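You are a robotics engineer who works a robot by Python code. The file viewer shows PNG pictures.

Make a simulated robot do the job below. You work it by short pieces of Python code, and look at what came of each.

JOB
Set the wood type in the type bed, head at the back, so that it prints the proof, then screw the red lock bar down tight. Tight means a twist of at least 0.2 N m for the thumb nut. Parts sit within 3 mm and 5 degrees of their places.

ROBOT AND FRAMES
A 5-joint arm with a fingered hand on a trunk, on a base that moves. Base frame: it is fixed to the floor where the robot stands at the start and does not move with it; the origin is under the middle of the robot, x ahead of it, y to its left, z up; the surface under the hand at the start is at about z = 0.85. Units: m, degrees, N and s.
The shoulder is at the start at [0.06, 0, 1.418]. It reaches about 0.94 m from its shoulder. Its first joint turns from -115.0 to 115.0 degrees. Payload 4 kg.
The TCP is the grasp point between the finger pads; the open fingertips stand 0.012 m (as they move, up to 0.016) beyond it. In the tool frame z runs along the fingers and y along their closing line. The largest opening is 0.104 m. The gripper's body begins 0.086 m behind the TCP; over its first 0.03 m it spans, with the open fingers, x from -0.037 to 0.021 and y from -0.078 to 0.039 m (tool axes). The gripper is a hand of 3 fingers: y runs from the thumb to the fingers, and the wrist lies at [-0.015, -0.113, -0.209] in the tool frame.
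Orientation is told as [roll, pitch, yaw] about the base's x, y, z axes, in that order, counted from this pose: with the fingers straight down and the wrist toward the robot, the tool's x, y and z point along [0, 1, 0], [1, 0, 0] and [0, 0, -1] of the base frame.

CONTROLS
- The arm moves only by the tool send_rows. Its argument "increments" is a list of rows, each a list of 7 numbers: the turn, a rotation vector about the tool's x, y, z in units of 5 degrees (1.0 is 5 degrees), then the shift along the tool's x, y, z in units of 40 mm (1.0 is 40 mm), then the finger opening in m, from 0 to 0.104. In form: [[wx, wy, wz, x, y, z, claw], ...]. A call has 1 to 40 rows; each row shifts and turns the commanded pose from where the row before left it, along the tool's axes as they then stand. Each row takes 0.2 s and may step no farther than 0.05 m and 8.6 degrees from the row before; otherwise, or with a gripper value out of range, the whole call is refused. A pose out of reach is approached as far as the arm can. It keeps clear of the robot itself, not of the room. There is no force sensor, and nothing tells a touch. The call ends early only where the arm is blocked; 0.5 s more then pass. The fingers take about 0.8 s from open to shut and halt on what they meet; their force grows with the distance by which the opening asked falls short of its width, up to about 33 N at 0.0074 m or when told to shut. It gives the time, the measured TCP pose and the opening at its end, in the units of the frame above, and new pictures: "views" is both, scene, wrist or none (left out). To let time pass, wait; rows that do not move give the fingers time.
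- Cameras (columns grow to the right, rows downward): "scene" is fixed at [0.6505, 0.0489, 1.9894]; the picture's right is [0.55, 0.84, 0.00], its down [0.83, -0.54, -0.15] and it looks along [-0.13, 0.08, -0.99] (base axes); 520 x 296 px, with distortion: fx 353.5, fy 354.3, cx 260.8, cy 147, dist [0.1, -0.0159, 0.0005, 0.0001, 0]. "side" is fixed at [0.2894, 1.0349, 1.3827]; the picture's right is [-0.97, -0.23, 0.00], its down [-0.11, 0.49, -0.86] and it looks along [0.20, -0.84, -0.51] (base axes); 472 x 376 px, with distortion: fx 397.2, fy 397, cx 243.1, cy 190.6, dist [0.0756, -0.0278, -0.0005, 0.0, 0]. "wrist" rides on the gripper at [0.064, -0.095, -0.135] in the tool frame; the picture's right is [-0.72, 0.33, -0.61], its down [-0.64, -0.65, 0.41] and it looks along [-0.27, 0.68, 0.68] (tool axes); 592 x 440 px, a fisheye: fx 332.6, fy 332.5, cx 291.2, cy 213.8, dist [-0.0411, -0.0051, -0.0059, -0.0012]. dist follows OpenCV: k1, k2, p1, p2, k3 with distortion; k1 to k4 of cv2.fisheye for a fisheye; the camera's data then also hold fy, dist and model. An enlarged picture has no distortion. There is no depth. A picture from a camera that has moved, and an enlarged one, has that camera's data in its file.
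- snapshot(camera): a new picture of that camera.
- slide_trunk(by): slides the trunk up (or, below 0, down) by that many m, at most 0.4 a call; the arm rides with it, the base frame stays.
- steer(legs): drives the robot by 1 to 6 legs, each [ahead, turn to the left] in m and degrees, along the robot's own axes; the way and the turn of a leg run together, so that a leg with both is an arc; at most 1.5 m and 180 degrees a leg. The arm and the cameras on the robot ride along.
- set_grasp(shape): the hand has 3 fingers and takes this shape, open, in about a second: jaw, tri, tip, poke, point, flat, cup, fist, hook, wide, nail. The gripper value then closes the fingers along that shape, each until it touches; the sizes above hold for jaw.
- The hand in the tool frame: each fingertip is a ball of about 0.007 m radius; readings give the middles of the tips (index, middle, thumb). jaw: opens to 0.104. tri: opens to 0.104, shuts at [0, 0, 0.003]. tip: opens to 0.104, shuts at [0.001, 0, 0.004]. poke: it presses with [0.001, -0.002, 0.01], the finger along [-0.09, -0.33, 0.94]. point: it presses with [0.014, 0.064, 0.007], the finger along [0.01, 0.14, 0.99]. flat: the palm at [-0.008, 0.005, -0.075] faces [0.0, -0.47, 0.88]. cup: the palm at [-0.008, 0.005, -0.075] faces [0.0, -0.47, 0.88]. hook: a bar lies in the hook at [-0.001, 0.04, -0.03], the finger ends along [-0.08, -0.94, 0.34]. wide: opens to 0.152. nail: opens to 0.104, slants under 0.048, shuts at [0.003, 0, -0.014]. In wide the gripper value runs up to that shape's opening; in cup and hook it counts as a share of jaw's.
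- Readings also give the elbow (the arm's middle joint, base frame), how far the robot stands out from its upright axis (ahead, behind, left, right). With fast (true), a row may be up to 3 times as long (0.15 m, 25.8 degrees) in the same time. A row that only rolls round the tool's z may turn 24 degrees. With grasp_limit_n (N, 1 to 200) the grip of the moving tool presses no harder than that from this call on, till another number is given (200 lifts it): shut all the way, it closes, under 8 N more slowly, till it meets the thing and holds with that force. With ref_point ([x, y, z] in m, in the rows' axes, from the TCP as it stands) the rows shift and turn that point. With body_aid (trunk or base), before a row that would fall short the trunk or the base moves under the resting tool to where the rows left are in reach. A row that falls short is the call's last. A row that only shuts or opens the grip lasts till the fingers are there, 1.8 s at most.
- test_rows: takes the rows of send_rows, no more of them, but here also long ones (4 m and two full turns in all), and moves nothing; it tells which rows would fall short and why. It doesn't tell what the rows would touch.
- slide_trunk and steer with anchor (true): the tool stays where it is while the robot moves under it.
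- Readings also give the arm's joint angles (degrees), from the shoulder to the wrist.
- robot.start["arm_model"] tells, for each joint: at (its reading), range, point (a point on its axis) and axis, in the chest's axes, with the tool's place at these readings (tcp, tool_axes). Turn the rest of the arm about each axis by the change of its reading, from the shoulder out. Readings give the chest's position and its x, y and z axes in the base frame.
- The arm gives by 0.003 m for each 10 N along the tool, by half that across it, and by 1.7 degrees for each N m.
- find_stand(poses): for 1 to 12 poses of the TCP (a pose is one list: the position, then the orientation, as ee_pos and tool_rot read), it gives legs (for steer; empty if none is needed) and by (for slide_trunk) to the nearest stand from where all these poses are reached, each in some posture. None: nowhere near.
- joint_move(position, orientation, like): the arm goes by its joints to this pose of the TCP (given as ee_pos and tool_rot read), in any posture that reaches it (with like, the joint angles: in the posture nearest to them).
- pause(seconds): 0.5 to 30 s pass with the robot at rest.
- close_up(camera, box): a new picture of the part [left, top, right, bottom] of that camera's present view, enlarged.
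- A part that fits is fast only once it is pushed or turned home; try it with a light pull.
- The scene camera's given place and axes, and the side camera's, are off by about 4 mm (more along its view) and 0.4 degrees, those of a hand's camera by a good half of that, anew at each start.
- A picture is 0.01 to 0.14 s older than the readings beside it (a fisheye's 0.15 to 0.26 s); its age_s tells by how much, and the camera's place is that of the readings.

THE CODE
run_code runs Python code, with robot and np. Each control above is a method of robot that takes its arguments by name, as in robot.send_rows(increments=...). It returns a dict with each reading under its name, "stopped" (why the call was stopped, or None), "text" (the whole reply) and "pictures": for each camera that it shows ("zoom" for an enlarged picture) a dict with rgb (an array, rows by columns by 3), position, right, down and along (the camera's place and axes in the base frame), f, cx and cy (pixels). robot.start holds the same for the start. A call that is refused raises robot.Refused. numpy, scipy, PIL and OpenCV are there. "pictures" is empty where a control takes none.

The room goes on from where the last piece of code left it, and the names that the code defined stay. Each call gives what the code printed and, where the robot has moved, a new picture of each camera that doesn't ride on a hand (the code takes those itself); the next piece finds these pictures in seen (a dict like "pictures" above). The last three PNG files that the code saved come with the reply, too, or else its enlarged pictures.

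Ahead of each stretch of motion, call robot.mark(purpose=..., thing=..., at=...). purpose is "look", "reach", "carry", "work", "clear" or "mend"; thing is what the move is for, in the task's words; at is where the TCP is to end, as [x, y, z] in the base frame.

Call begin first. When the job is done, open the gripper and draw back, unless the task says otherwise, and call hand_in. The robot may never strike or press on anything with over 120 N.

Request:
begin()

```text
The code runs in /workdir/runs/start0.
time_s: 0.0
ee_pos: [0.2781, 0.1846, 0.9555]
tool_rot: [3.4, -28.1, 33.7]
width: 0.1036
shape: jaw
fingertips: [[0.0061, 0.0578, 0.0029], [-0.0108, 0.0594, 0.0041], [-0.0003, -0.0593, 0.0017]]
joint angles: [-36.8, 96.6, 0.0, 133.4, 0.0, -115.2, 3.4]
elbow: [0.3262, 0.1985, 1.3421]
trunk travel left (down, up): [-0.931, 0.059]
robot x, y, heading: [0.0021, -0.0039, 0.2]
stands out: [0.411, 0.286, 0.326, 0.326]
chest position: [-0.0005, 0.0009, 1.4178]
chest axes: [[1.0, 0.0, 0.0], [0.0, 1.0, -0.0002], [0.0, 0.0002, 1.0]]
at 0 s; pictures: scene, side
```

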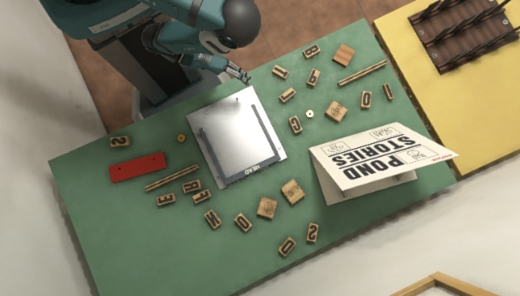

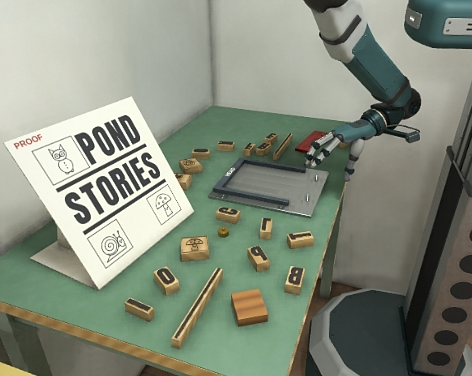

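```python
import json, os
from PIL import Image
print({k:v for k,v in robot.start.items() if k not in ('pictures','text')})
for k,v in robot.start['pictures'].items():
    print(k,{a:b for a,b in v.items() if a!='rgb'})
def zoom(cam,box,name=None):
    r=robot.close_up(camera=cam,box=box)
    p=r['pictures']['zoom']
    if name: Image.fromarray(p['rgb']).save(name)
    return p
p=zoom('side',[0,90,200,300],'a.png'); print({a:b for a,b in p.items() if a!='rgb'},p['rgb'].shape)
p=zoom('scene',[175,75,300,200],'b.png')
p=zoom('side',[200,130,350,240],'c.png')
```

```text
{'stopped': None, 'time_s': 0.0, 'ee_pos': [0.2781, 0.1846, 0.9555], 'tool_rot': [3.4, -28.1, 33.7], 'width': 0.1036, 'shape': 'jaw', 'fingertips': [[0.0061, 0.0578, 0.0029], [-0.0108, 0.0594, 0.0041], [-0.0003, -0.0593, 0.0017]], 'joint angles': [-36.8, 96.6, 0.0, 133.4, 0.0, -115.2, 3.4], 'elbow': [0.3262, 0.1985, 1.3421], 'trunk travel left (down, up)': [-0.931, 0.059], 'robot x, y, heading': [0.0021, -0.0039, 0.2], 'stands out': [0.411, 0.286, 0.326, 0.326], 'chest position': [-0.0005, 0.0009, 1.4178], 'chest axes': [[1.0, 0.0, 0.0], [0.0, 1.0, -0.0002], [0.0, 0.0002, 1.0]], 'arm_model': {'at': [-36.76, 96.55, 0.0, 133.39, 0.0, -115.17, 3.35], 'range': [[-112.0, 112.0], [-18.0, 155.0], [0.0, 0.0], [2.0, 147.0], [0.0, 0.0], [-115.0, 115.0], [-172.0, 172.0]], 'point': [[0.06, -0.0002, -0.0999], [0.06, -0.0002, 0.0001], [0.141, 0.0603, -0.0115], [0.3267, 0.199, -0.0757], [0.2764, 0.1614, -0.1774], [0.1285, 0.051, -0.3326], [0.1794, 0.0891, -0.3619]], 'axis': [[0.0, 0.0002, -1.0], [-0.5985, 0.8012, 0.0001], [0.0, 0.0, 0.0], [-0.5985, 0.8012, 0.0001], [0.0, 0.0, 0.0], [-0.5985, 0.8012, 0.0001], [0.7275, 0.5435, -0.4189]], 'slides': [False, False, False, False, False, False, False], 'tcp': [0.2779, 0.1841, -0.4624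], 'tool_axes': [[-0.5778, 0.8144, 0.0532], [0.7333, 0.4894, 0.4718], [0.3583, 0.3117, -0.8801]]}}
scene {'position': array([0.6505, 0.0489, 1.9894]), 'right': array([0.5458, 0.8379, 0.    ]), 'down': array([ 0.8279, -0.5393, -0.1538]), 'along': array([-0.1289,  0.0839, -0.9881]), 'f': 353.5, 'cx': 260.8, 'cy': 147.0, 'fy': 354.3, 'dist': array([ 0.1   , -0.0159,  0.0005,  0.0001,  0.    ]), 'model': 'radial', 'age_s': 0.072}
wrist {'position': array([0.1231, 0.1482, 1.0332]), 'right': array([ 0.4357, -0.6171,  0.6552]), 'down': array([ 0.0357, -0.7155, -0.6977]), 'along': array([ 0.8994,  0.3275, -0.2898]), 'f': 332.6, 'cx': 291.2, 'cy': 213.8, 'fy': 332.5, 'dist': array([-0.0411, -0.0051, -0.0059, -0.0012]), 'model': 'fisheye', 'age_s': 0.2}
side {'position': array([0.2894, 1.0349, 1.3827]), 'right': array([-0.974 , -0.2267,  0.    ]), 'down': array([-0.1148,  0.4933, -0.8622]), 'along': array([ 0.1954, -0.8398, -0.5065]), 'f': 397.2, 'cx': 243.1, 'cy': 190.6, 'fy': 397.0, 'dist': array([ 0.0756, -0.0278, -0.0005,  0.    ,  0.    ]), 'model': 'radial', 'age_s': 0.035}
{'position': array([0.2894, 1.0349, 1.3827]), 'right': array([-0.974 , -0.2267,  0.    ]), 'down': array([-0.1148,  0.4933, -0.8622]), 'along': array([ 0.1954, -0.8398, -0.5065]), 'f': 715.6, 'cx': 430.0, 'cy': 180.2, 'age_s': 0.035} (376, 472, 3)
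at 0 s; pictures: a.png, b.png, c.png
```

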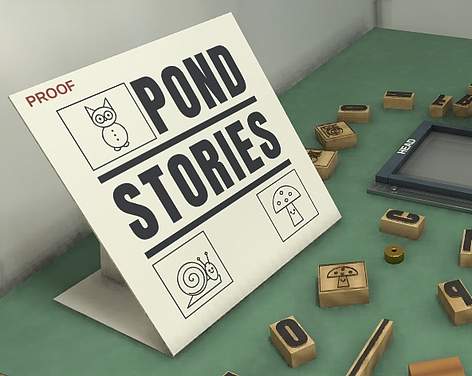

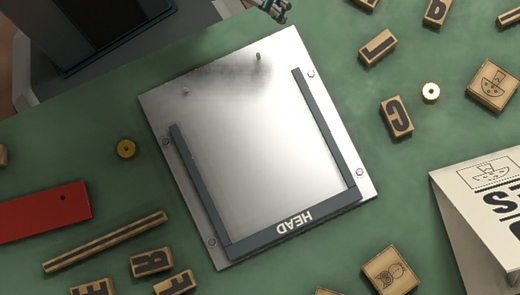

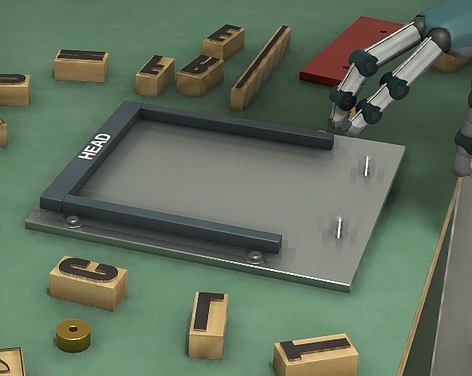

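```python
import cv2
def proj(p,P):
    P=np.asarray(P,float); d=P-p['position']
    x=d@p['right']; y=d@p['down']; z=d@p['along']
    a=x/z; b=y/z
    m=p.get('model')
    if m=='radial':
        k1,k2,p1,p2,k3=p['dist']; r2=a*a+b*b; s=1+k1*r2+k2*r2*r2+k3*r2**3
        a,b=a*s+2*p1*a*b+p2*(r2+2*a*a), b*s+p1*(r2+2*b*b)+2*p2*a*b
    elif m=='fisheye':
        r=np.sqrt(x*x+y*y); th=np.arctan2(r,z); k=p['dist']
        td=th*(1+k[0]*th**2+k[1]*th**4+k[2]*th**6+k[3]*th**8)
        a=x/np.maximum(r,1e-12)*td; b=y/np.maximum(r,1e-12)*td
    return np.stack([p['cx']+p['f']*a, p['cy']+p.get('fy',p['f'])*b],-1)
def ray(p,uv):
    uv=np.asarray(uv,float).reshape(-1,1,2)
    K=np.array([[p['f'],0,p['cx']],[0,p.get('fy',p['f']),p['cy']],[0,0,1]])
    m=p.get('model')
    if m=='radial': n=cv2.undistortPoints(uv,K,np.array(p['dist'],float))
    elif m=='fisheye': n=cv2.fisheye.undistortPoints(uv,K,np.array(p['dist'],float))
    else: n=cv2.undistortPoints(uv,K,None)
    n=n.reshape(-1,2)
    d=n[:,:1]*p['right']+n[:,1:]*p['down']+p['along']
    return d/np.linalg.norm(d,axis=1,keepdims=True)
def onz(p,uv,z):
    d=ray(p,uv); t=(z-p['position'][2])/d[:,2]
    return (p['position']+d*t[:,None]).squeeze()
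def ortho(ps,x0,x1,y0,y1,z,res=0.0005):
    # picture: up = +x, left = +y
    xs=np.arange(x1,x0,-res); ys=np.arange(y1,y0,-res)
    X,Y=np.meshgrid(xs,ys,indexing='ij'); P=np.stack([X,Y,np.full_like(X,z)],-1)
    acc=np.zeros(X.shape+(3,)); W=np.zeros(X.shape)
    for p in ps:
        uv=proj(p,P).astype(np.float32); h,w=p['rgb'].shape[:2]
        wt=np.clip(np.minimum(np.minimum(uv[...,0],w-1-uv[...,0]),np.minimum(uv[...,1],h-1-uv[...,1])),0,20)
        im=cv2.remap(p['rgb'],uv[...,0],uv[...,1],cv2.INTER_CUBIC)
        acc+=im*wt[...,None]; W+=wt
    return (acc/np.maximum(W,1e-6)[...,None]).clip(0,255).astype(np.uint8)
def grid(im,x1,y1,res,step=0.05,lines=False):
    im=im.copy(); h,w=im.shape[:2]
    for x in np.arange(np.ceil((x1-h*res)/step)*step,x1,step):
        r=int(round((x1-x)/res)); cv2.line(im,(0,r),(w if lines else 10,r),(255,255,0),1); cv2.putText(im,'%.2f'%x,(12,r+4),0,0.4,(255,255,0),1)
    for y in np.arange(np.ceil((y1-w*res)/step)*step,y1,step):
        c=int(round((y1-y)/res)); cv2.line(im,(c,0),(c,h if lines else 10),(255,255,0),1); cv2.putText(im,'%.2f'%y,(c-15,22),0,0.4,(255,255,0),1)
    return im
def save(im,n): Image.fromarray(im).save(n)
tiles=[]
for v in range(30,270,42):
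    for u in range(95,400,76):
        tiles.append(robot.close_up(camera='scene',box=[u,v,u+87,v+49.5])['pictures']['zoom'])
print(len(tiles),tiles[0]['f'],tiles[0]['rgb'].shape)
im=ortho(tiles,0.15,0.85,-0.45,0.65,0.87,0.0007)
save(grid(im,0.85,0.65,0.0007),'a.png')
```

```text
30 2122.8 (295, 520, 3)
at 0 s; pictures: a.png
```

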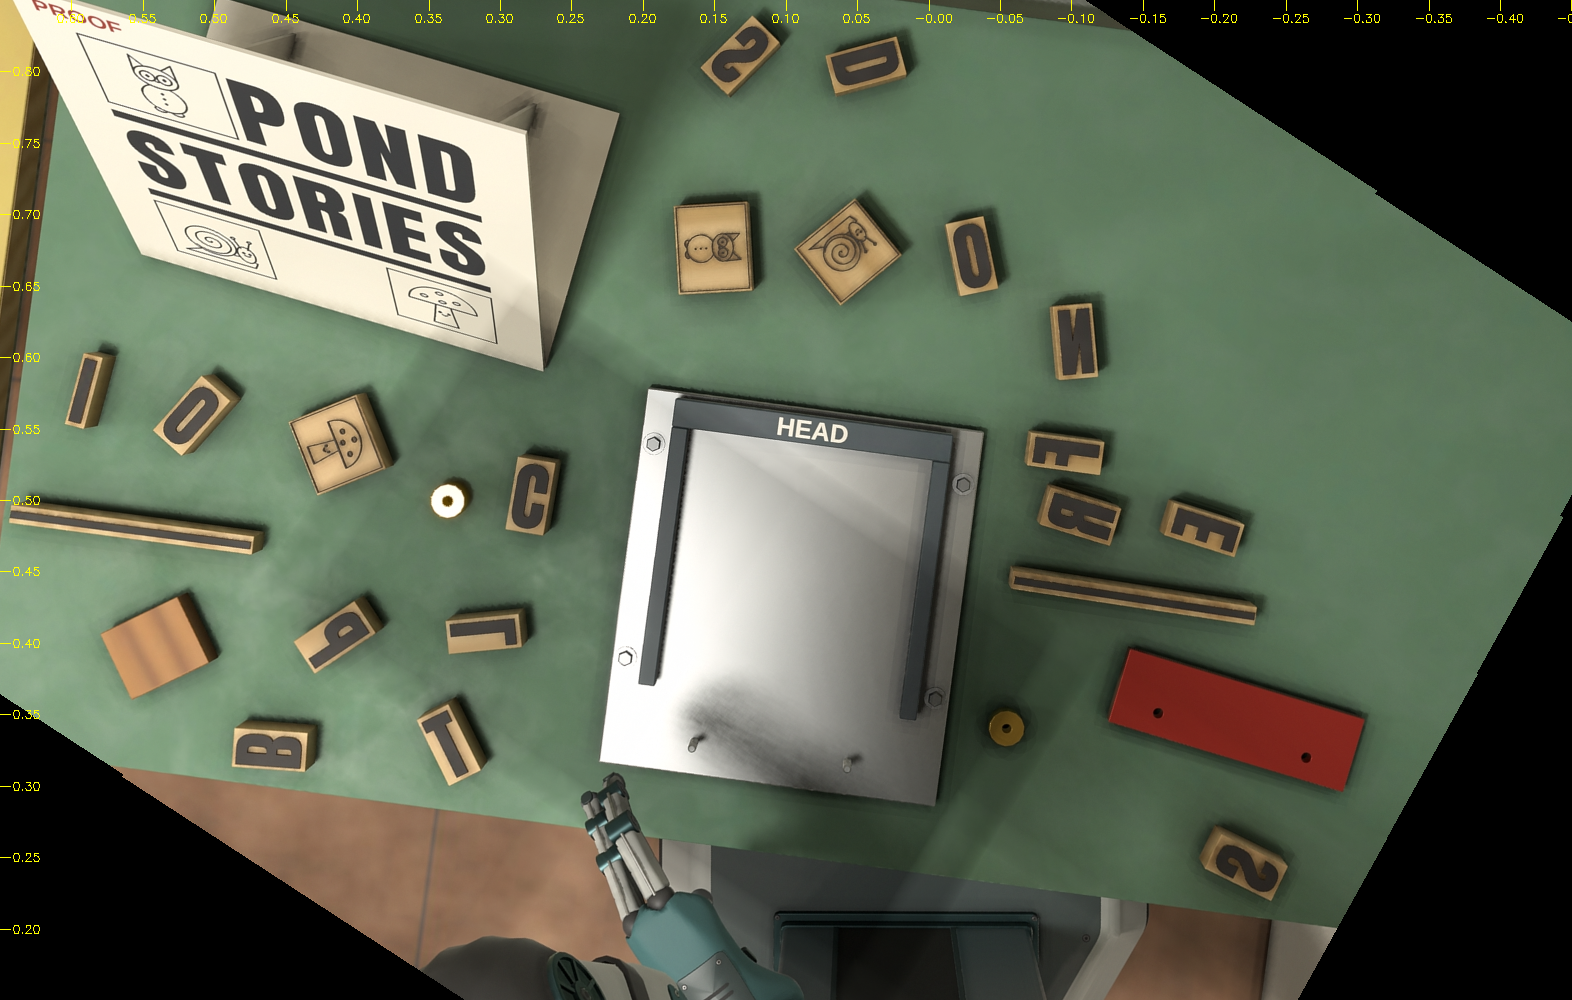

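```python
import time
def Z(cam,box): return robot.close_up(camera=cam,box=box)['pictures']['zoom']
def cat(ims,ncol=2):
    h=max(i.shape[0] for i in ims); w=max(i.shape[1] for i in ims)
    n=len(ims); nr=(n+ncol-1)//ncol
    o=np.zeros((h*nr,w*ncol,3),np.uint8)
    for k,i in enumerate(ims): o[(k//ncol)*h:(k//ncol)*h+i.shape[0],(k%ncol)*w:(k%ncol)*w+i.shape[1]]=i
    return o
a=Z('side',[290,80,430,200]); b=Z('side',[270,150,349,213]); c=Z('side',[200,195,279,258]); d=Z('side',[290,230,472,376])
e=Z('side',[280,110,359,173]); f=Z('side',[205,150,284,213])
save(cat([a['rgb'],b['rgb'],c['rgb'],d['rgb'],e['rgb'],f['rgb']],3),'a.png')
w=robot.snapshot(camera='wrist')['pictures']['wrist']; save(w['rgb'],'b.png')
s=robot.snapshot(camera='scene')['pictures']['scene']
save(grid(ortho([s],-0.9,1.2,-1.2,1.4,0.0,0.003),1.2,1.4,0.003,0.2),'c.png')
```

```text
at 0 s; pictures: a.png, b.png, c.png
```

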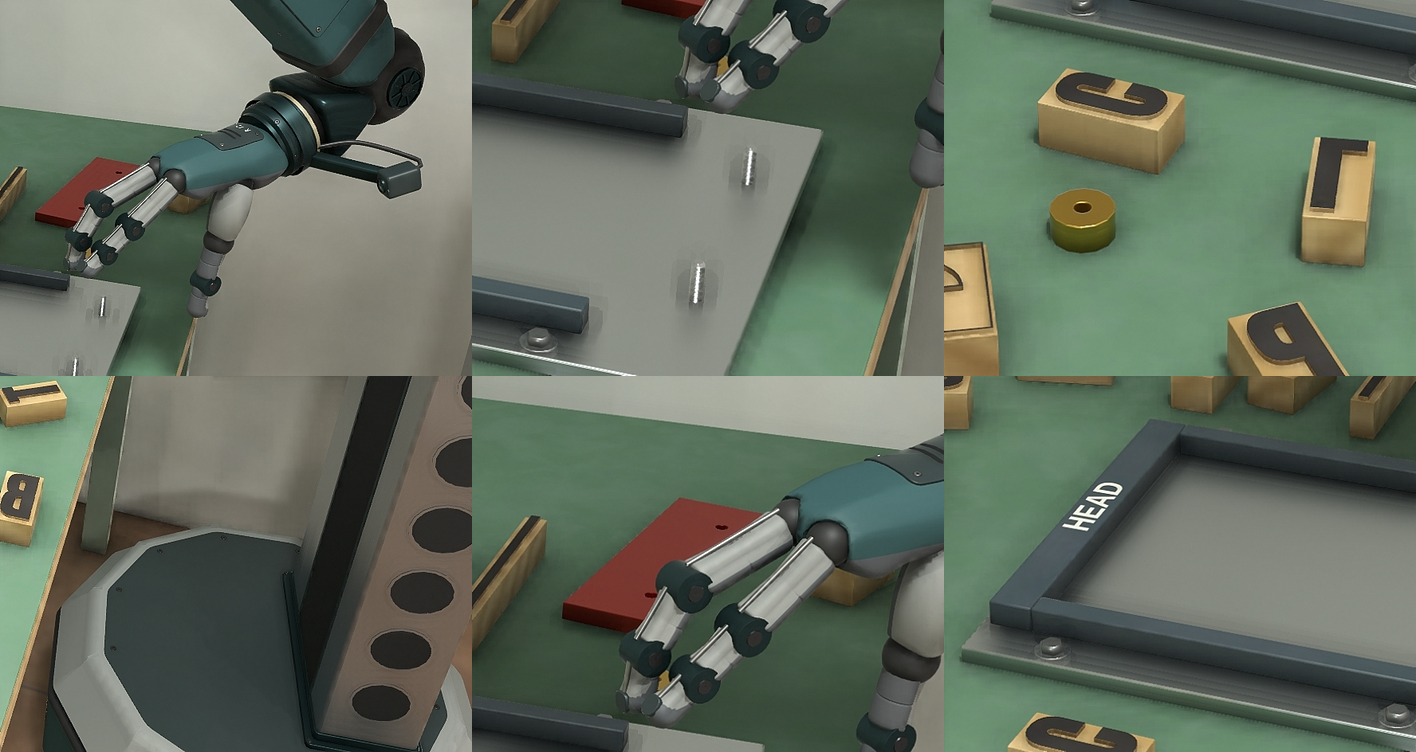

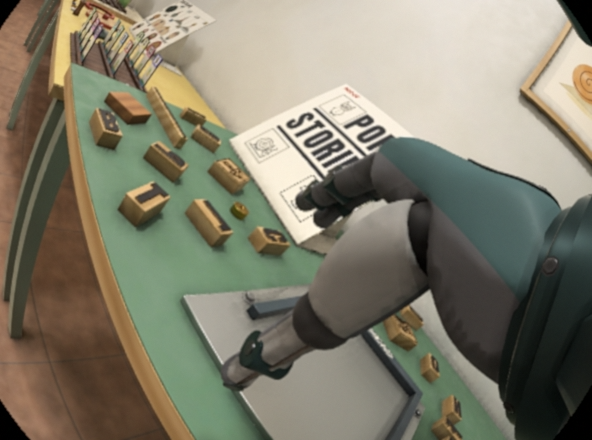

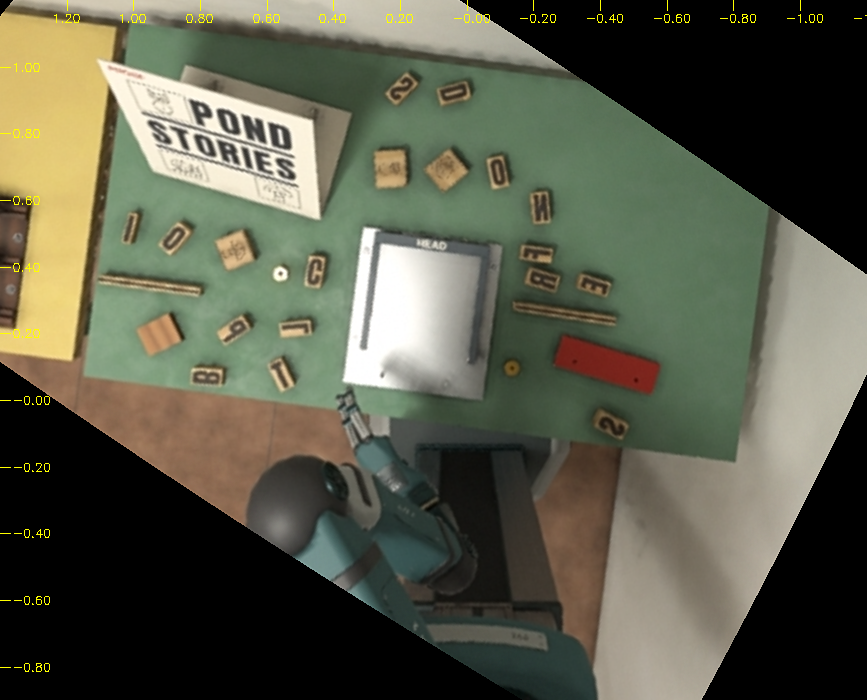

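```python
SZ={'scene':(520,296),'side':(472,376),'wrist':(592,440)}
def mosaic(cam,u0,v0,u1,v1,mag=6):
    W,H=SZ[cam]; bw,bh=W/mag,H/mag
    nu=max(1,int(np.ceil((u1-u0-bw)/(bw*0.85)))+1); nv=max(1,int(np.ceil((v1-v0-bh)/(bh*0.85)))+1)
    ts=[]
    for v in (np.linspace(v0,v1-bh,nv) if nv>1 else [(v0+v1-bh)/2]):
        for u in (np.linspace(u0,u1-bw,nu) if nu>1 else [(u0+u1-bw)/2]):
            u=min(max(u,0),W-bw); v=min(max(v,0),H-bh)
            ts.append(Z(cam,[float(u),float(v),float(u+bw),float(v+bh)]))
    f=float(np.median([t['f'] for t in ts]))
    xs=[(-t['cx']/t['f'],(t['rgb'].shape[1]-t['cx'])/t['f']) for t in ts]; ys=[(-t['cy']/t['f'],(t['rgb'].shape[0]-t['cy'])/t['f']) for t in ts]
    xa,xb=min(x[0] for x in xs),max(x[1] for x in xs); ya,yb=min(y[0] for y in ys),max(y[1] for y in ys)
    cx,cy=-xa*f,-ya*f; w,h=int((xb-xa)*f),int((yb-ya)*f)
    acc=np.zeros((h,w,3),np.float32); Wt=np.zeros((h,w),np.float32)
    for t in ts:
        s=f/t['f']; M=np.array([[s,0,cx-s*t['cx']],[0,s,cy-s*t['cy']]])
        th,tw=t['rgb'].shape[:2]
        yy,xx=np.mgrid[:th,:tw]; wt=np.clip(np.minimum(np.minimum(xx,tw-1-xx),np.minimum(yy,th-1-yy))-1,0,15).astype(np.float32)
        ww=cv2.warpAffine(wt,M,(w,h)); acc+=cv2.warpAffine(t['rgb'].astype(np.float32),M,(w,h),flags=cv2.INTER_CUBIC,borderMode=cv2.BORDER_REPLICATE)*ww[...,None]; Wt+=ww
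    t=ts[0]
    return dict(rgb=(acc/np.maximum(Wt,1e-6)[...,None]).clip(0,255).astype(np.uint8),position=np.array(t['position']),right=np.array(t['right']),down=np.array(t['down']),along=np.array(t['along']),f=f,cx=cx,cy=cy,cam=cam),ts
S0,ts=mosaic('scene',90,30,410,275); print(S0['rgb'].shape,[(t['f'],t['cx'],t['cy']) for t in ts[:6]])
D0,ts=mosaic('side',100,110,360,360); print(D0['rgb'].shape,[(t['f'],t['cx'],t['cy']) for t in ts[:6]])
save(D0['rgb'],'a.png')
```

```text
(1458, 1903, 3) [(2129.8, 1011.7, 692.7), (2136.7, 672.8, 698.4), (2134.0, 324.4, 699.1), (2142.0, -25.5, 700.5), (2133.3, -367.5, 695.2), (2126.3, 1012.9, 462.9)]
(1494, 1556, 3) [(2391.5, 855.5, 483.1), (2388.4, 495.6, 483.4), (2386.6, 133.1, 483.2), (2388.4, -227.7, 482.9), (2388.4, 855.2, 202.6), (2385.4, 495.5, 202.8)]
at 0 s; pictures: a.png
```

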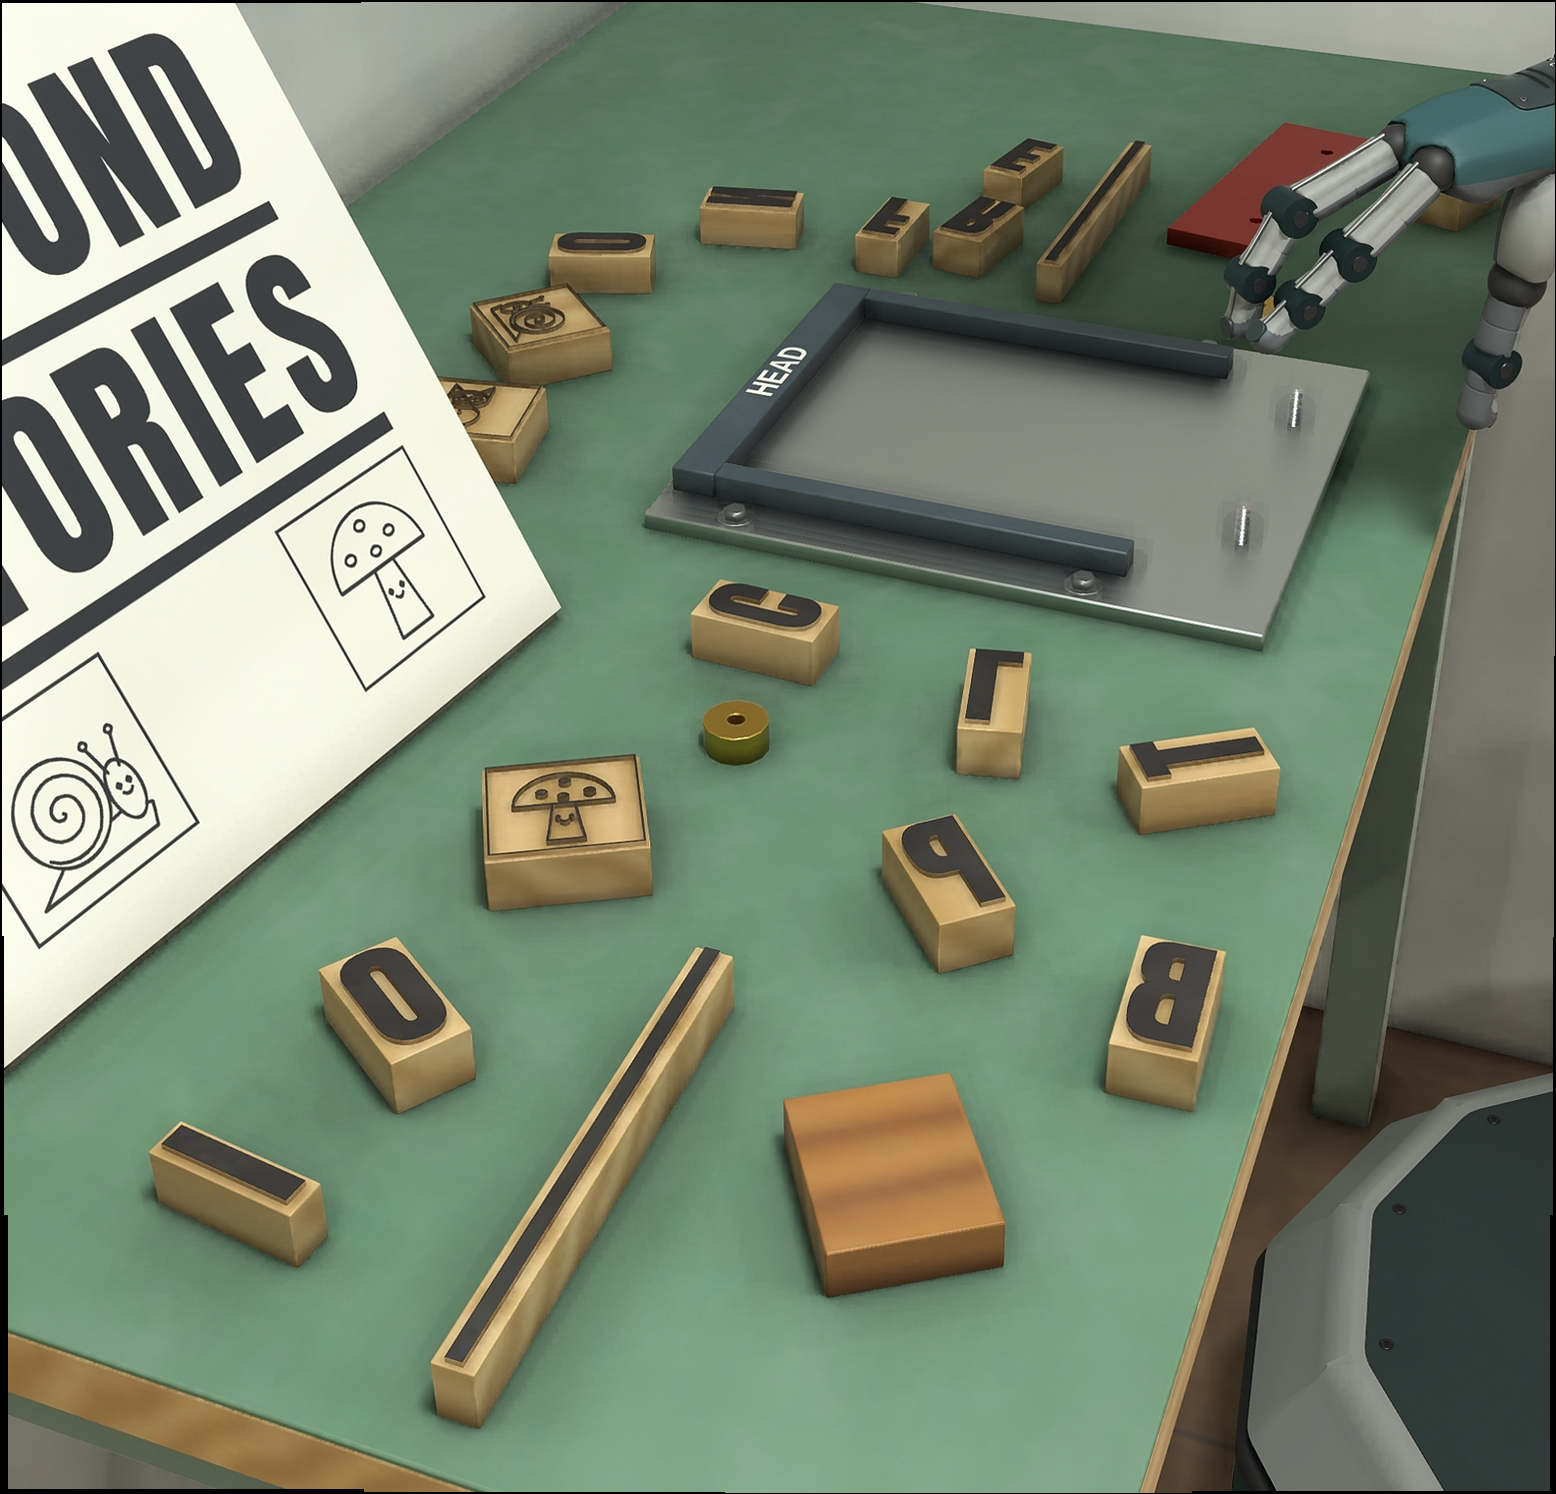

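```python
def tri(obs):
    A=np.zeros((3,3)); b=np.zeros(3); rs=[]
    for p,uv in obs:
        d=ray(p,uv)[0]; M=np.eye(3)-np.outer(d,d); A+=M; b+=M@p['position']; rs.append((M,p['position']))
    X=np.linalg.solve(A,b); return X,[float(np.linalg.norm(M@(X-c))) for M,c in rs]
def o2s(c,r): return proj(S0,[0.85-0.0007*r,0.65-0.0007*c,0.87])
for n,o,d in [('plate hl',(648,388),(645,517)),('plate fl',(600,761),(1262,637)),('plate fr',(935,805),(1368,371)),
  ('rail hl',(676,399),(673,469)),('rail hr',(952,434),(836,284)),('rail l foot',(639,683),(1126,549)),('rail r foot',(916,718),(1232,346)),
  ('blank',(101,634),(828,1252)),('blank',(180,596),(784,1101)),('blank',(211,659),(950,1074)),('blank',(133,698),(1004,1223)),
  ('mush',(290,425),(486,855)),('mush',(318,494),(651,840)),('nut',(447,501),(736,719)),('bar',(1130,649),(1167,232)),('barhole',(1305,757),(1326,152))]:
    X,e=tri([(S0,o2s(*o)),(D0,d)]); print(n,X.round(4),np.round(e,4))
save(S0['rgb'],'a.png')
```

```text
plate hl [0.577  0.199  0.8497] [0. 0.]
plate fl [0.3111 0.233  0.8506] [0.0004 0.0004]
plate fr [ 0.2804 -0.0054  0.8512] [0. 0.]
rail hl [0.5703 0.1777 0.8624] [0.0002 0.0002]
rail hr [ 0.545  -0.017   0.8628] [0.0006 0.0006]
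rail l foot [0.3702 0.2032 0.8652] [0.0005 0.0005]
rail r foot [0.3452 0.0084 0.8639] [0.0005 0.0005]
blank [0.4034 0.5833 0.8609] [0.0009 0.0009]
blank [0.4301 0.5284 0.8591] [0.0006 0.0006]
blank [0.3846 0.5063 0.859 ] [0.0016 0.0016]
blank [0.3577 0.5611 0.86  ] [0.0011 0.0011]
mush [0.553  0.4483 0.8671] [0.0008 0.0008]
mush [0.5029 0.4282 0.8667] [0.0008 0.0008]
nut [0.4971 0.3405 0.8562] [0.0003 0.0003]
bar [ 0.392  -0.1441  0.8511] [0.0007 0.0007]
barhole [ 0.3159 -0.2678  0.8541] [0.0005 0.0005]
at 0 s; pictures: a.png
```

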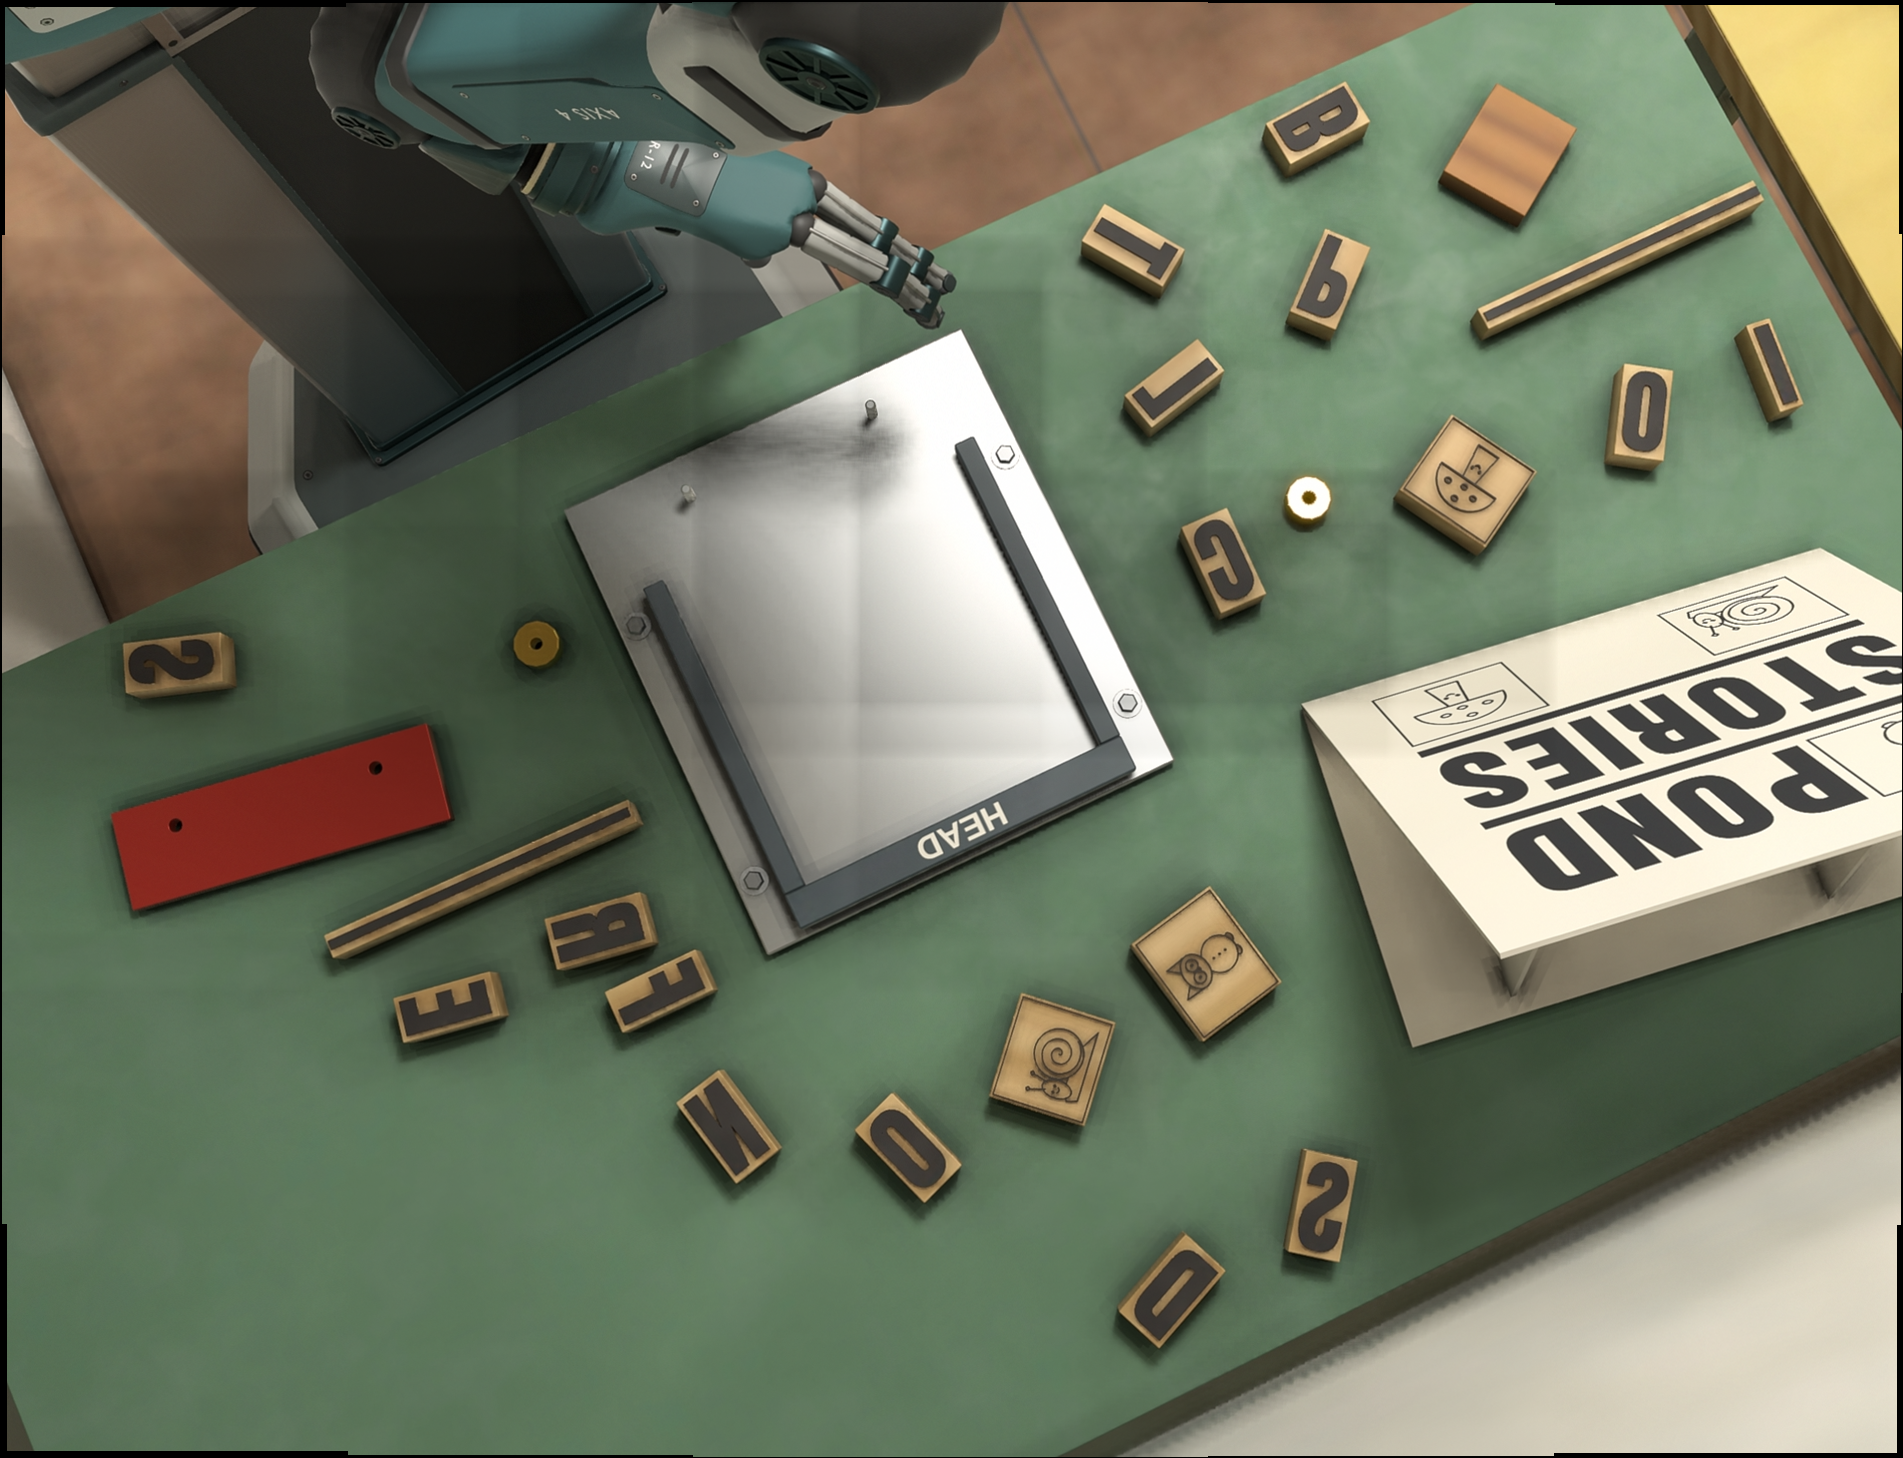

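```python
from scipy.optimize import least_squares
from scipy.ndimage import map_coordinates, gaussian_filter
from scipy.spatial.transform import Rotation as Rot
rad=np.radians; deg=np.degrees
def Rz(a): c,s=np.cos(rad(a)),np.sin(rad(a)); return np.array([[c,-s,0],[s,c,0],[0,0,1.]])
SG=np.array([[1,1],[1,-1],[-1,-1],[-1,1]],float)
def corners(x,y,th,L,W,z0,z1):
    c=np.c_[SG*[L/2,W/2],np.zeros(4)]@Rz(th).T+[x,y,0]
    return np.vstack([c+[0,0,z1],c+[0,0,z0]])
FACES=[(0,3,2,1),(4,5,6,7),(0,1,5,4),(1,2,6,5),(2,3,7,6),(3,0,4,7)]
EDG=[(0,1),(1,2),(2,3),(3,0),(4,5),(5,6),(6,7),(7,4),(0,4),(1,5),(2,6),(3,7)]
def vis_edges(C,cam):
    ctr=C.mean(0); fv=[]
    for f in FACES:
        m=C[list(f)].mean(0); n=m-ctr; n/=np.linalg.norm(n); v=cam-m; fv.append(n@v/np.linalg.norm(v))
    out=[]
    for e in EDG:
        a=[fv[i] for i,f in enumerate(FACES) if e[0] in f and e[1] in f]
        if max(a)>0: out.append((e,min(a)<=0,a))
    return out
def occluded(P,cam,boxes):
    occ=np.zeros(len(P),bool)
    for (x,y,th,L,W,z0,z1) in boxes:
        R=Rz(th); c=np.array([x,y,(z0+z1)/2]); h=np.array([L,W,z1-z0])/2
        o=(P-c)@R; d=(cam-P)@R; d[np.abs(d)<1e-12]=1e-12
        t1=(-h-o)/d; t2=(h-o)/d
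        tn=np.minimum(t1,t2).max(1); tf=np.maximum(t1,t2).min(1)
        occ|=(tn<tf)&(tf>0.002)&(tn<1)
    return occ
def feat(p):
    if 'feat' not in p:
        im=gaussian_filter(p['rgb'].astype(np.float32),(0.6,0.6,0))
        p['feat']=im
    return p['feat']
def find_edges(p,P,T,R=4,mode='rgb',sig=None):
    uv=proj(p,P); t=proj(p,P+T*1e-4)-uv; t/=np.linalg.norm(t,axis=1,keepdims=True); n=np.c_[-t[:,1],t[:,0]]
    s=np.arange(-R-1,R+1.01,0.25); im=feat(p); h,w=im.shape[:2]
    acc=0
    for o in (-1.5,0,1.5):
        q=uv[:,None,:]+s[None,:,None]*n[:,None,:]+o*t[:,None,:]
        acc=acc+np.stack([map_coordinates(im[...,k],[q[...,1],q[...,0]],order=1,mode='nearest') for k in range(3)],-1)/3
    if mode=='hue':
        v=(acc[...,0]-acc[...,1])[...,None]*2
    else: v=acc
    g=np.linalg.norm(v[:,4:]-v[:,:-4],axis=-1); ss=s[2:-2]
    ispk=np.zeros_like(g,bool); ispk[:,1:-1]=(g[:,1:-1]>=g[:,:-2])&(g[:,1:-1]>g[:,2:])
    sc=np.where(ispk,np.sqrt(g)*np.exp(-0.5*(ss/(sig or R*0.7))**2),0)
    k=sc.argmax(1).clip(1,len(ss)-2); i=np.arange(len(P))
    # centroid about the peak
    idx=(k[:,None]+np.arange(-3,4)).clip(0,len(ss)-1); gg=np.maximum(g[i[:,None],idx]-0.6*g[i,k][:,None],0)+1e-9
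    off=(gg*ss[idx]).sum(1)/gg.sum(1)
    ok=(sc.max(1)>0)&(g[i,k]>4)&(uv[:,0]>8)&(uv[:,0]<w-8)&(uv[:,1]>8)&(uv[:,1]<h-8)
    return uv+off[:,None]*n,n,ok,g[i,k]
def box_obs(p,b,R,others=(),sil_mode='hue',step=0.002,inner=True,only=None):
    C=corners(*b); I=[];J=[];A=[];Q=[];N=[]
    for (i,j),sil,a in vis_edges(C,p['position']):
        if only is not None and (i,j) not in only: continue
        if not sil and (not inner or min(a)<0.06): continue
        Ln=np.linalg.norm(C[j]-C[i]); n=max(2,int(Ln/step)); m=min(0.3,0.002/Ln); t=np.linspace(m,1-m,n)
        P=C[i]+t[:,None]*(C[j]-C[i])
        if np.linalg.norm(proj(p,C[j])-proj(p,C[i]))<9: continue
        q,nn,ok,g=find_edges(p,P,np.tile((C[j]-C[i])/Ln,(n,1)),R,sil_mode if sil else 'rgb')
        if len(others): ok&=~occluded(P,p['position'],others)
        I+=[i]*ok.sum(); J+=[j]*ok.sum(); A+=list(t[ok]); Q+=list(q[ok]); N+=list(nn[ok])
    return np.array(I,int),np.array(J,int),np.array(A),np.array(Q).reshape(-1,2),np.array(N).reshape(-1,2)
def box_res(p,b,o):
    if len(o[0])==0: return np.zeros(0)
    C=corners(*b); P=C[o[0]]+o[2][:,None]*(C[o[1]]-C[o[0]])
    return ((proj(p,P)-o[3])*o[4]).sum(1)
def fit_box(ps,b,free,Rs=(6,4,3,2),others=(),**kw):
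    b=np.array(b,float); sc=np.array([1e-3,1e-3,1,1e-3,1e-3,1e-3,1e-3])[free]
    for R in Rs:
        obs=[box_obs(p,b,R,others,**kw) for p in ps]
        def f(v):
            bb=b.copy(); bb[free]+=v*sc
            return np.concatenate([box_res(p,bb,o) for p,o in zip(ps,obs)]+[v*0.02])
        r=least_squares(f,np.zeros(len(free)),loss='cauchy',f_scale=max(0.4,R/5)); b[free]+=r.x*sc
    return b,float(np.median(np.abs(r.fun))),len(r.fun)
def overlay(p,boxes,ctr=None,half=90,mag=2,col=(255,0,255)):
    c=proj(p,corners(*boxes[0]).mean(0)) if ctr is None else proj(p,ctr)
    M=np.array([[mag,0,-mag*(c[0]-half)],[0,mag,-mag*(c[1]-half)]],float)
    im=cv2.warpAffine(p['rgb'],M,(int(2*half*mag),int(2*half*mag)),flags=cv2.INTER_CUBIC)
    for b in boxes:
        C=corners(*b)
        for (i,j),sil,a in vis_edges(C,p['position']):
            n=max(3,int(np.linalg.norm(proj(p,C[j])-proj(p,C[i]))*mag/7))
            for t in np.linspace(0,1,n):
                q=proj(p,C[i]+t*(C[j]-C[i]))*mag+M[:,2]
                cv2.circle(im,(int(round(q[0]*8)),int(round(q[1]*8))),4,col,-1,cv2.LINE_AA,3)
    return im
init={'S1':(741,56,-48,52,27),'D':(866,65,103,52,29),'owl':(713,247,-88,52,62),'snail':(848,251,-140,52,52),'O1':(971,256,10,52,27),'N':(1074,342,4,52,29),
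'F':(1066,453,84,52,23),'R':(1080,515,75,52,29),'E':(1203,528,72,52,23),'S2':(1244,863,62,52,27),'rule1':(1135,596,-7.5,12,170),'I':(88,390,-12,52,15),'O2':(194,414,-40,52,27),
'mush':(338,444,-68,52,52),'rule2':(135,527,-7.5,12,170),'blank':(156,647,-65,60,52),'P':(337,637,-58,52,27),'T':(449,743,27,52,25),'B':(270,746,88,52,29),'L':(484,635,-86,52,23),'C':(529,495,-6,52,27),'bar':(1237,720,-16,53,168)}
B={}
for k,(c,r,th,L,W) in init.items():
    z1={'blank':0.860,'bar':0.853}.get(k,0.866)
    P=onz(S0,o2s(c,r),z1)
    B[k]=np.array([P[0],P[1],th,L/1000,W/1000,0.844,z1])
for k in B:
    b,e,n=fit_box([S0],B[k],[0,1,2,3,4]); B[k]=b
    print(k,b[:2].round(4),round(b[2],1),(b[3:5]*1000).round(1),round(e,2),n)
save(cat([overlay(S0,[B[k]],half=85,mag=1.5) for k in B],6),'a.png')
```

```text
S1 [0.8126 0.1327] -44.9 [52.  26.9] 0.03 109
D [0.8056 0.0441] 104.9 [51.8 27.5] 0.04 106
owl [0.6767 0.1518] -86.7 [51.9 63.1] 0.14 148
snail [0.6743 0.0566] -140.5 [52.2 50.8] 0.03 103
O1 [ 0.671  -0.0305] 11.7 [52.1 27.3] 0.2 109
N [ 0.6106 -0.1021] 4.9 [51.7 30. ] 0.05 85
F [ 0.5322 -0.0964] 82.4 [52.  23.4] 0.09 97
R [ 0.489  -0.1068] 72.8 [52.  29.1] 0.1 96
E [ 0.4787 -0.1938] 72.4 [51.6 23.9] 0.27 145
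S2 [ 0.2435 -0.2218] 63.9 [47.3 29.3] 0.18 110
rule1 [ 0.4309 -0.1441] -8.6 [ 12.9 173. ] 0.07 292
I [0.5764 0.5938] -14.9 [51.5 13.4] 0.18 131
O2 [0.559 0.518] -41.8 [51.4 26.8] 0.2 148
mush [0.5383 0.4158] -68.3 [51.7 56.2] 0.05 161
rule2 [0.479  0.5602] -7.6 [ 12.8 172.2] 0.04 313
blank [0.3943 0.5467] -64.4 [60.4 52. ] 0.07 156
P [0.4031 0.4175] -56.5 [51.6 27.4] 0.19 116
T [0.3274 0.3373] 26.1 [51.5 24.9] 0.19 149
B [0.3256 0.4631] 85.9 [51.4 30.4] 0.2 139
L [0.4055 0.3126] -84.4 [51.5 23.3] 0.18 146
C [0.5024 0.2798] -9.7 [51.7 27. ] 0.17 132
bar [ 0.3411 -0.22  ] -16.8 [ 53.8 172.3] 0.07 257
at 0 s; pictures: a.png
```

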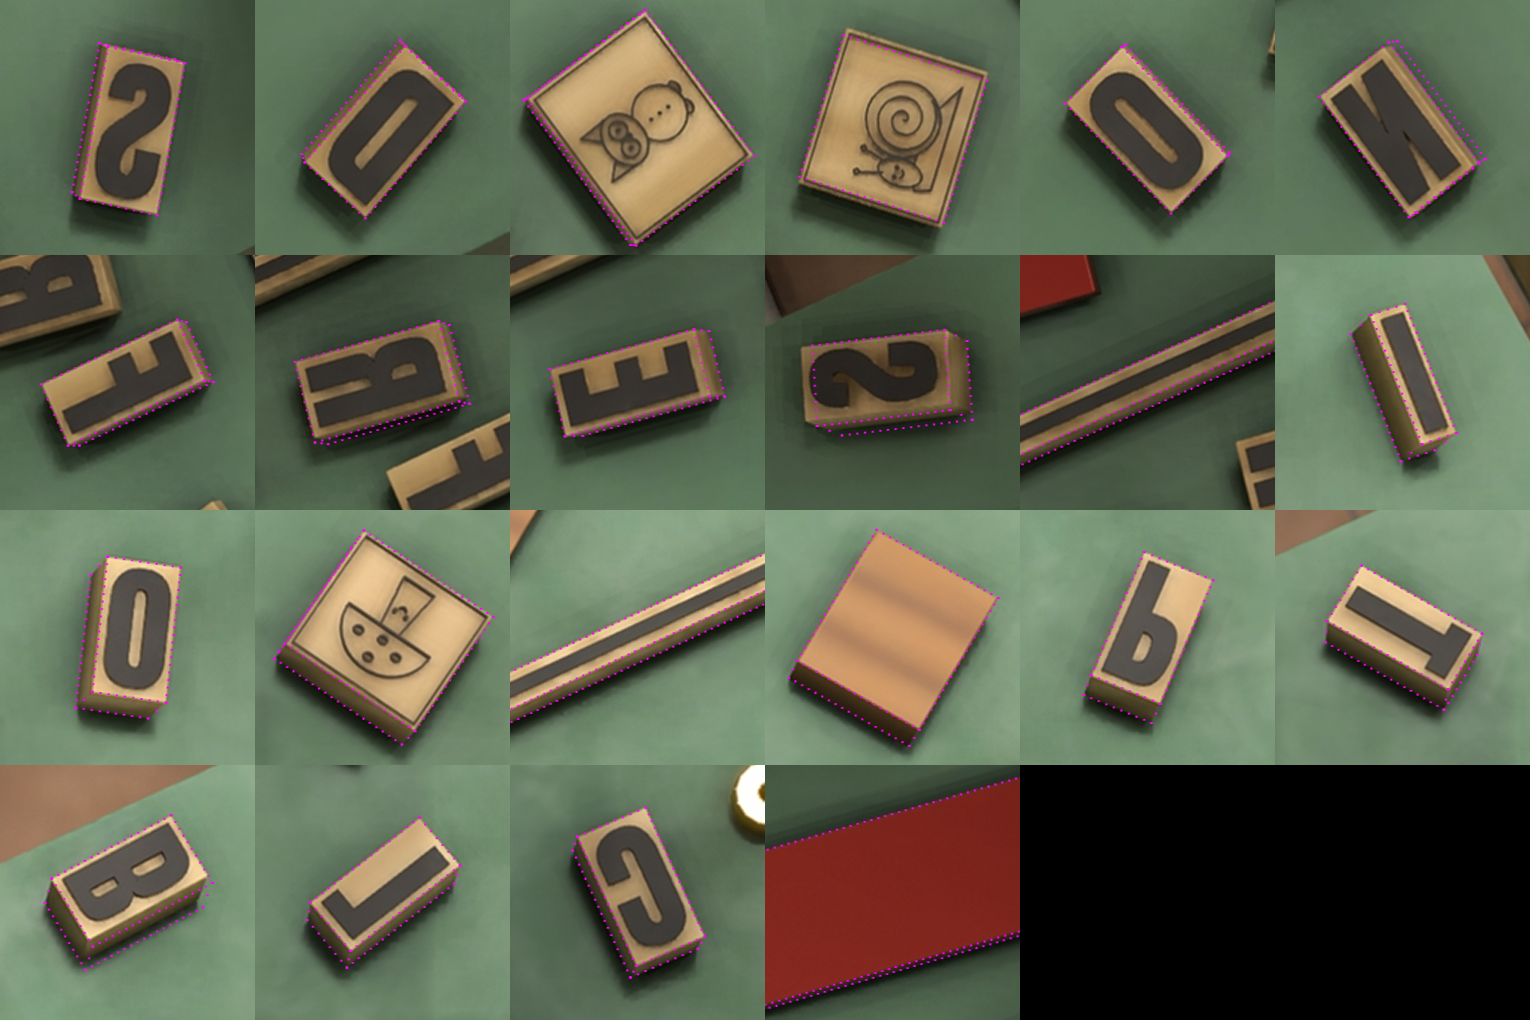

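```python
def find_edges(p,P,T,R=4,mode='rgb',sig=None,inside=None):
    uv=proj(p,P); t=proj(p,P+T*1e-4)-uv; t/=np.linalg.norm(t,axis=1,keepdims=True); n=np.c_[-t[:,1],t[:,0]]
    if inside is not None: n*=np.sign(((uv-inside)*n).sum(1))[:,None]
    s=np.arange(-R-1,R+1.01,0.25); im=feat(p); h,w=im.shape[:2]
    acc=0
    for o in (-1.5,0,1.5):
        q=uv[:,None,:]+s[None,:,None]*n[:,None,:]+o*t[:,None,:]
        acc=acc+np.stack([map_coordinates(im[...,k],[q[...,1],q[...,0]],order=1,mode='nearest') for k in range(3)],-1)/3
    if mode=='hue':
        v=(acc[...,0]-acc[...,1])*2; g=np.maximum(v[:,:-4]-v[:,4:],0)
        # must end on something that is not wood
        out=np.concatenate([v[:,8:],np.repeat(v[:,-1:],4,1)],1); g=g*np.where(out<4,1,0.15)
    elif mode=='warm':
        v=(acc[...,0]-acc[...,2]); g=np.maximum(v[:,:-4]-v[:,4:],0)
    else: g=np.linalg.norm(acc[:,4:]-acc[:,:-4],axis=-1)
    ss=s[2:-2]
    ispk=np.zeros_like(g,bool); ispk[:,1:-1]=(g[:,1:-1]>=g[:,:-2])&(g[:,1:-1]>g[:,2:])
    sc=np.where(ispk,np.sqrt(g)*np.exp(-0.5*(ss/(sig or R*0.8))**2),0)
    k=sc.argmax(1).clip(1,len(ss)-2); i=np.arange(len(P))
    idx=(k[:,None]+np.arange(-3,4)).clip(0,len(ss)-1); gg=np.maximum(g[i[:,None],idx]-0.6*g[i,k][:,None],0)+1e-9
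    off=(gg*ss[idx]).sum(1)/gg.sum(1)
    ok=(sc.max(1)>0)&(g[i,k]>4)&(uv[:,0]>8)&(uv[:,0]<w-8)&(uv[:,1]>8)&(uv[:,1]<h-8)&((P-p['position'])@p['along']>0.02)
    return uv+off[:,None]*n,n,ok,g[i,k]
def box_obs(p,b,R,others=(),sil_mode='hue',step=0.002,inner=True,only=None):
    C=corners(*b); I=[];J=[];A=[];Q=[];N=[]; ins=proj(p,C.mean(0))
    for (i,j),sil,a in vis_edges(C,p['position']):
        if only is not None and (i,j) not in only: continue
        if not sil and (not inner or min(a)<0.10): continue
        Ln=np.linalg.norm(C[j]-C[i]); n=max(2,int(Ln/step)); m=min(0.3,0.002/Ln); t=np.linspace(m,1-m,n)
        P=C[i]+t[:,None]*(C[j]-C[i])
        if np.linalg.norm(proj(p,C[j])-proj(p,C[i]))<9: continue
        q,nn,ok,g=find_edges(p,P,np.tile((C[j]-C[i])/Ln,(n,1)),R,sil_mode if sil else 'rgb',inside=ins)
        if len(others): ok&=~occluded(P,p['position'],others)
        I+=[i]*ok.sum(); J+=[j]*ok.sum(); A+=list(t[ok]); Q+=list(q[ok]); N+=list(nn[ok])
    return np.array(I,int),np.array(J,int),np.array(A),np.array(Q).reshape(-1,2),np.array(N).reshape(-1,2)
for k in B:
    if k not in('bar','blank','rule1','rule2'): B[k][3]=0.052
    b,e,n=fit_box([S0],B[k],[0,1,2,3,4],Rs=(9,7,5,3),inner=False); B[k]=b
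    print(k,b[:2].round(4),round(b[2],1),(b[3:5]*1000).round(1),round(e,2),n)
W0,ts=mosaic('wrist',80,80,460,440,mag=3); print(W0['rgb'].shape,W0['f'],[(t['f'],t['along'].round(2)) for t in ts[:4]])
ks=['T','L','C','P','B','mush','blank','O2','I','R','N','O1']
save(cat([overlay(D0,[B[k]],half=130,mag=1) for k in ks],6),'a.png')
```

```text
S1 [0.8127 0.1326] -45.0 [52.2 26.8] 0.02 83
D [0.8056 0.044 ] 104.9 [51.9 27.5] 0.04 81
owl [0.6767 0.1519] -86.8 [51.6 63.2] 0.08 117
snail [0.6741 0.0568] -140.5 [52.2 56.2] 0.02 113
O1 [ 0.6711 -0.0307] 11.6 [52.2 27.1] 0.06 83
N [ 0.6107 -0.1034] 5.0 [51.8 27.5] 0.03 81
F [ 0.5319 -0.0964] 82.1 [51.9 22.7] 0.03 77
R [ 0.488  -0.1066] 72.7 [51.9 27.4] 0.15 81
E [ 0.4785 -0.1938] 72.5 [51.6 23.5] 0.11 99
S2 [ 0.2415 -0.2232] 63.9 [51.6 26.9] 0.1 103
rule1 [ 0.4309 -0.1441] -8.6 [ 12.9 173. ] 0.03 200
I [0.5764 0.5939] -15.0 [51.4 13.3] 0.03 89
O2 [0.559  0.5181] -41.8 [51.3 26.7] 0.03 103
mush [0.5383 0.4158] -68.4 [51.6 56.2] 0.02 133
rule2 [0.479  0.5603] -7.6 [ 12.7 172. ] 0.02 209
blank [0.3945 0.5463] -64.4 [61.2 52. ] 0.06 133
P [0.403  0.4176] -56.5 [51.4 27.4] 0.19 103
T [0.3273 0.3373] 26.0 [51.4 24.8] 0.05 101
B [0.3256 0.4632] 85.9 [51.3 30.4] 0.08 93
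L [0.4055 0.3126] -84.4 [51.4 23.2] 0.2 99
C [0.5024 0.2798] -10.0 [51.5 26.9] 0.23 94
bar [ 0.3408 -0.2194] -16.8 [ 53.5 173.9] 0.06 229
(1376, 1346, 3) 771.8 [(756.8, array([ 0.9 ,  0.33, -0.29])), (895.9, array([ 0.9 ,  0.33, -0.29])), (845.1, array([ 0.9 ,  0.33, -0.29])), (771.8, array([ 0.9 ,  0.33, -0.29]))]
at 0 s; pictures: a.png
```

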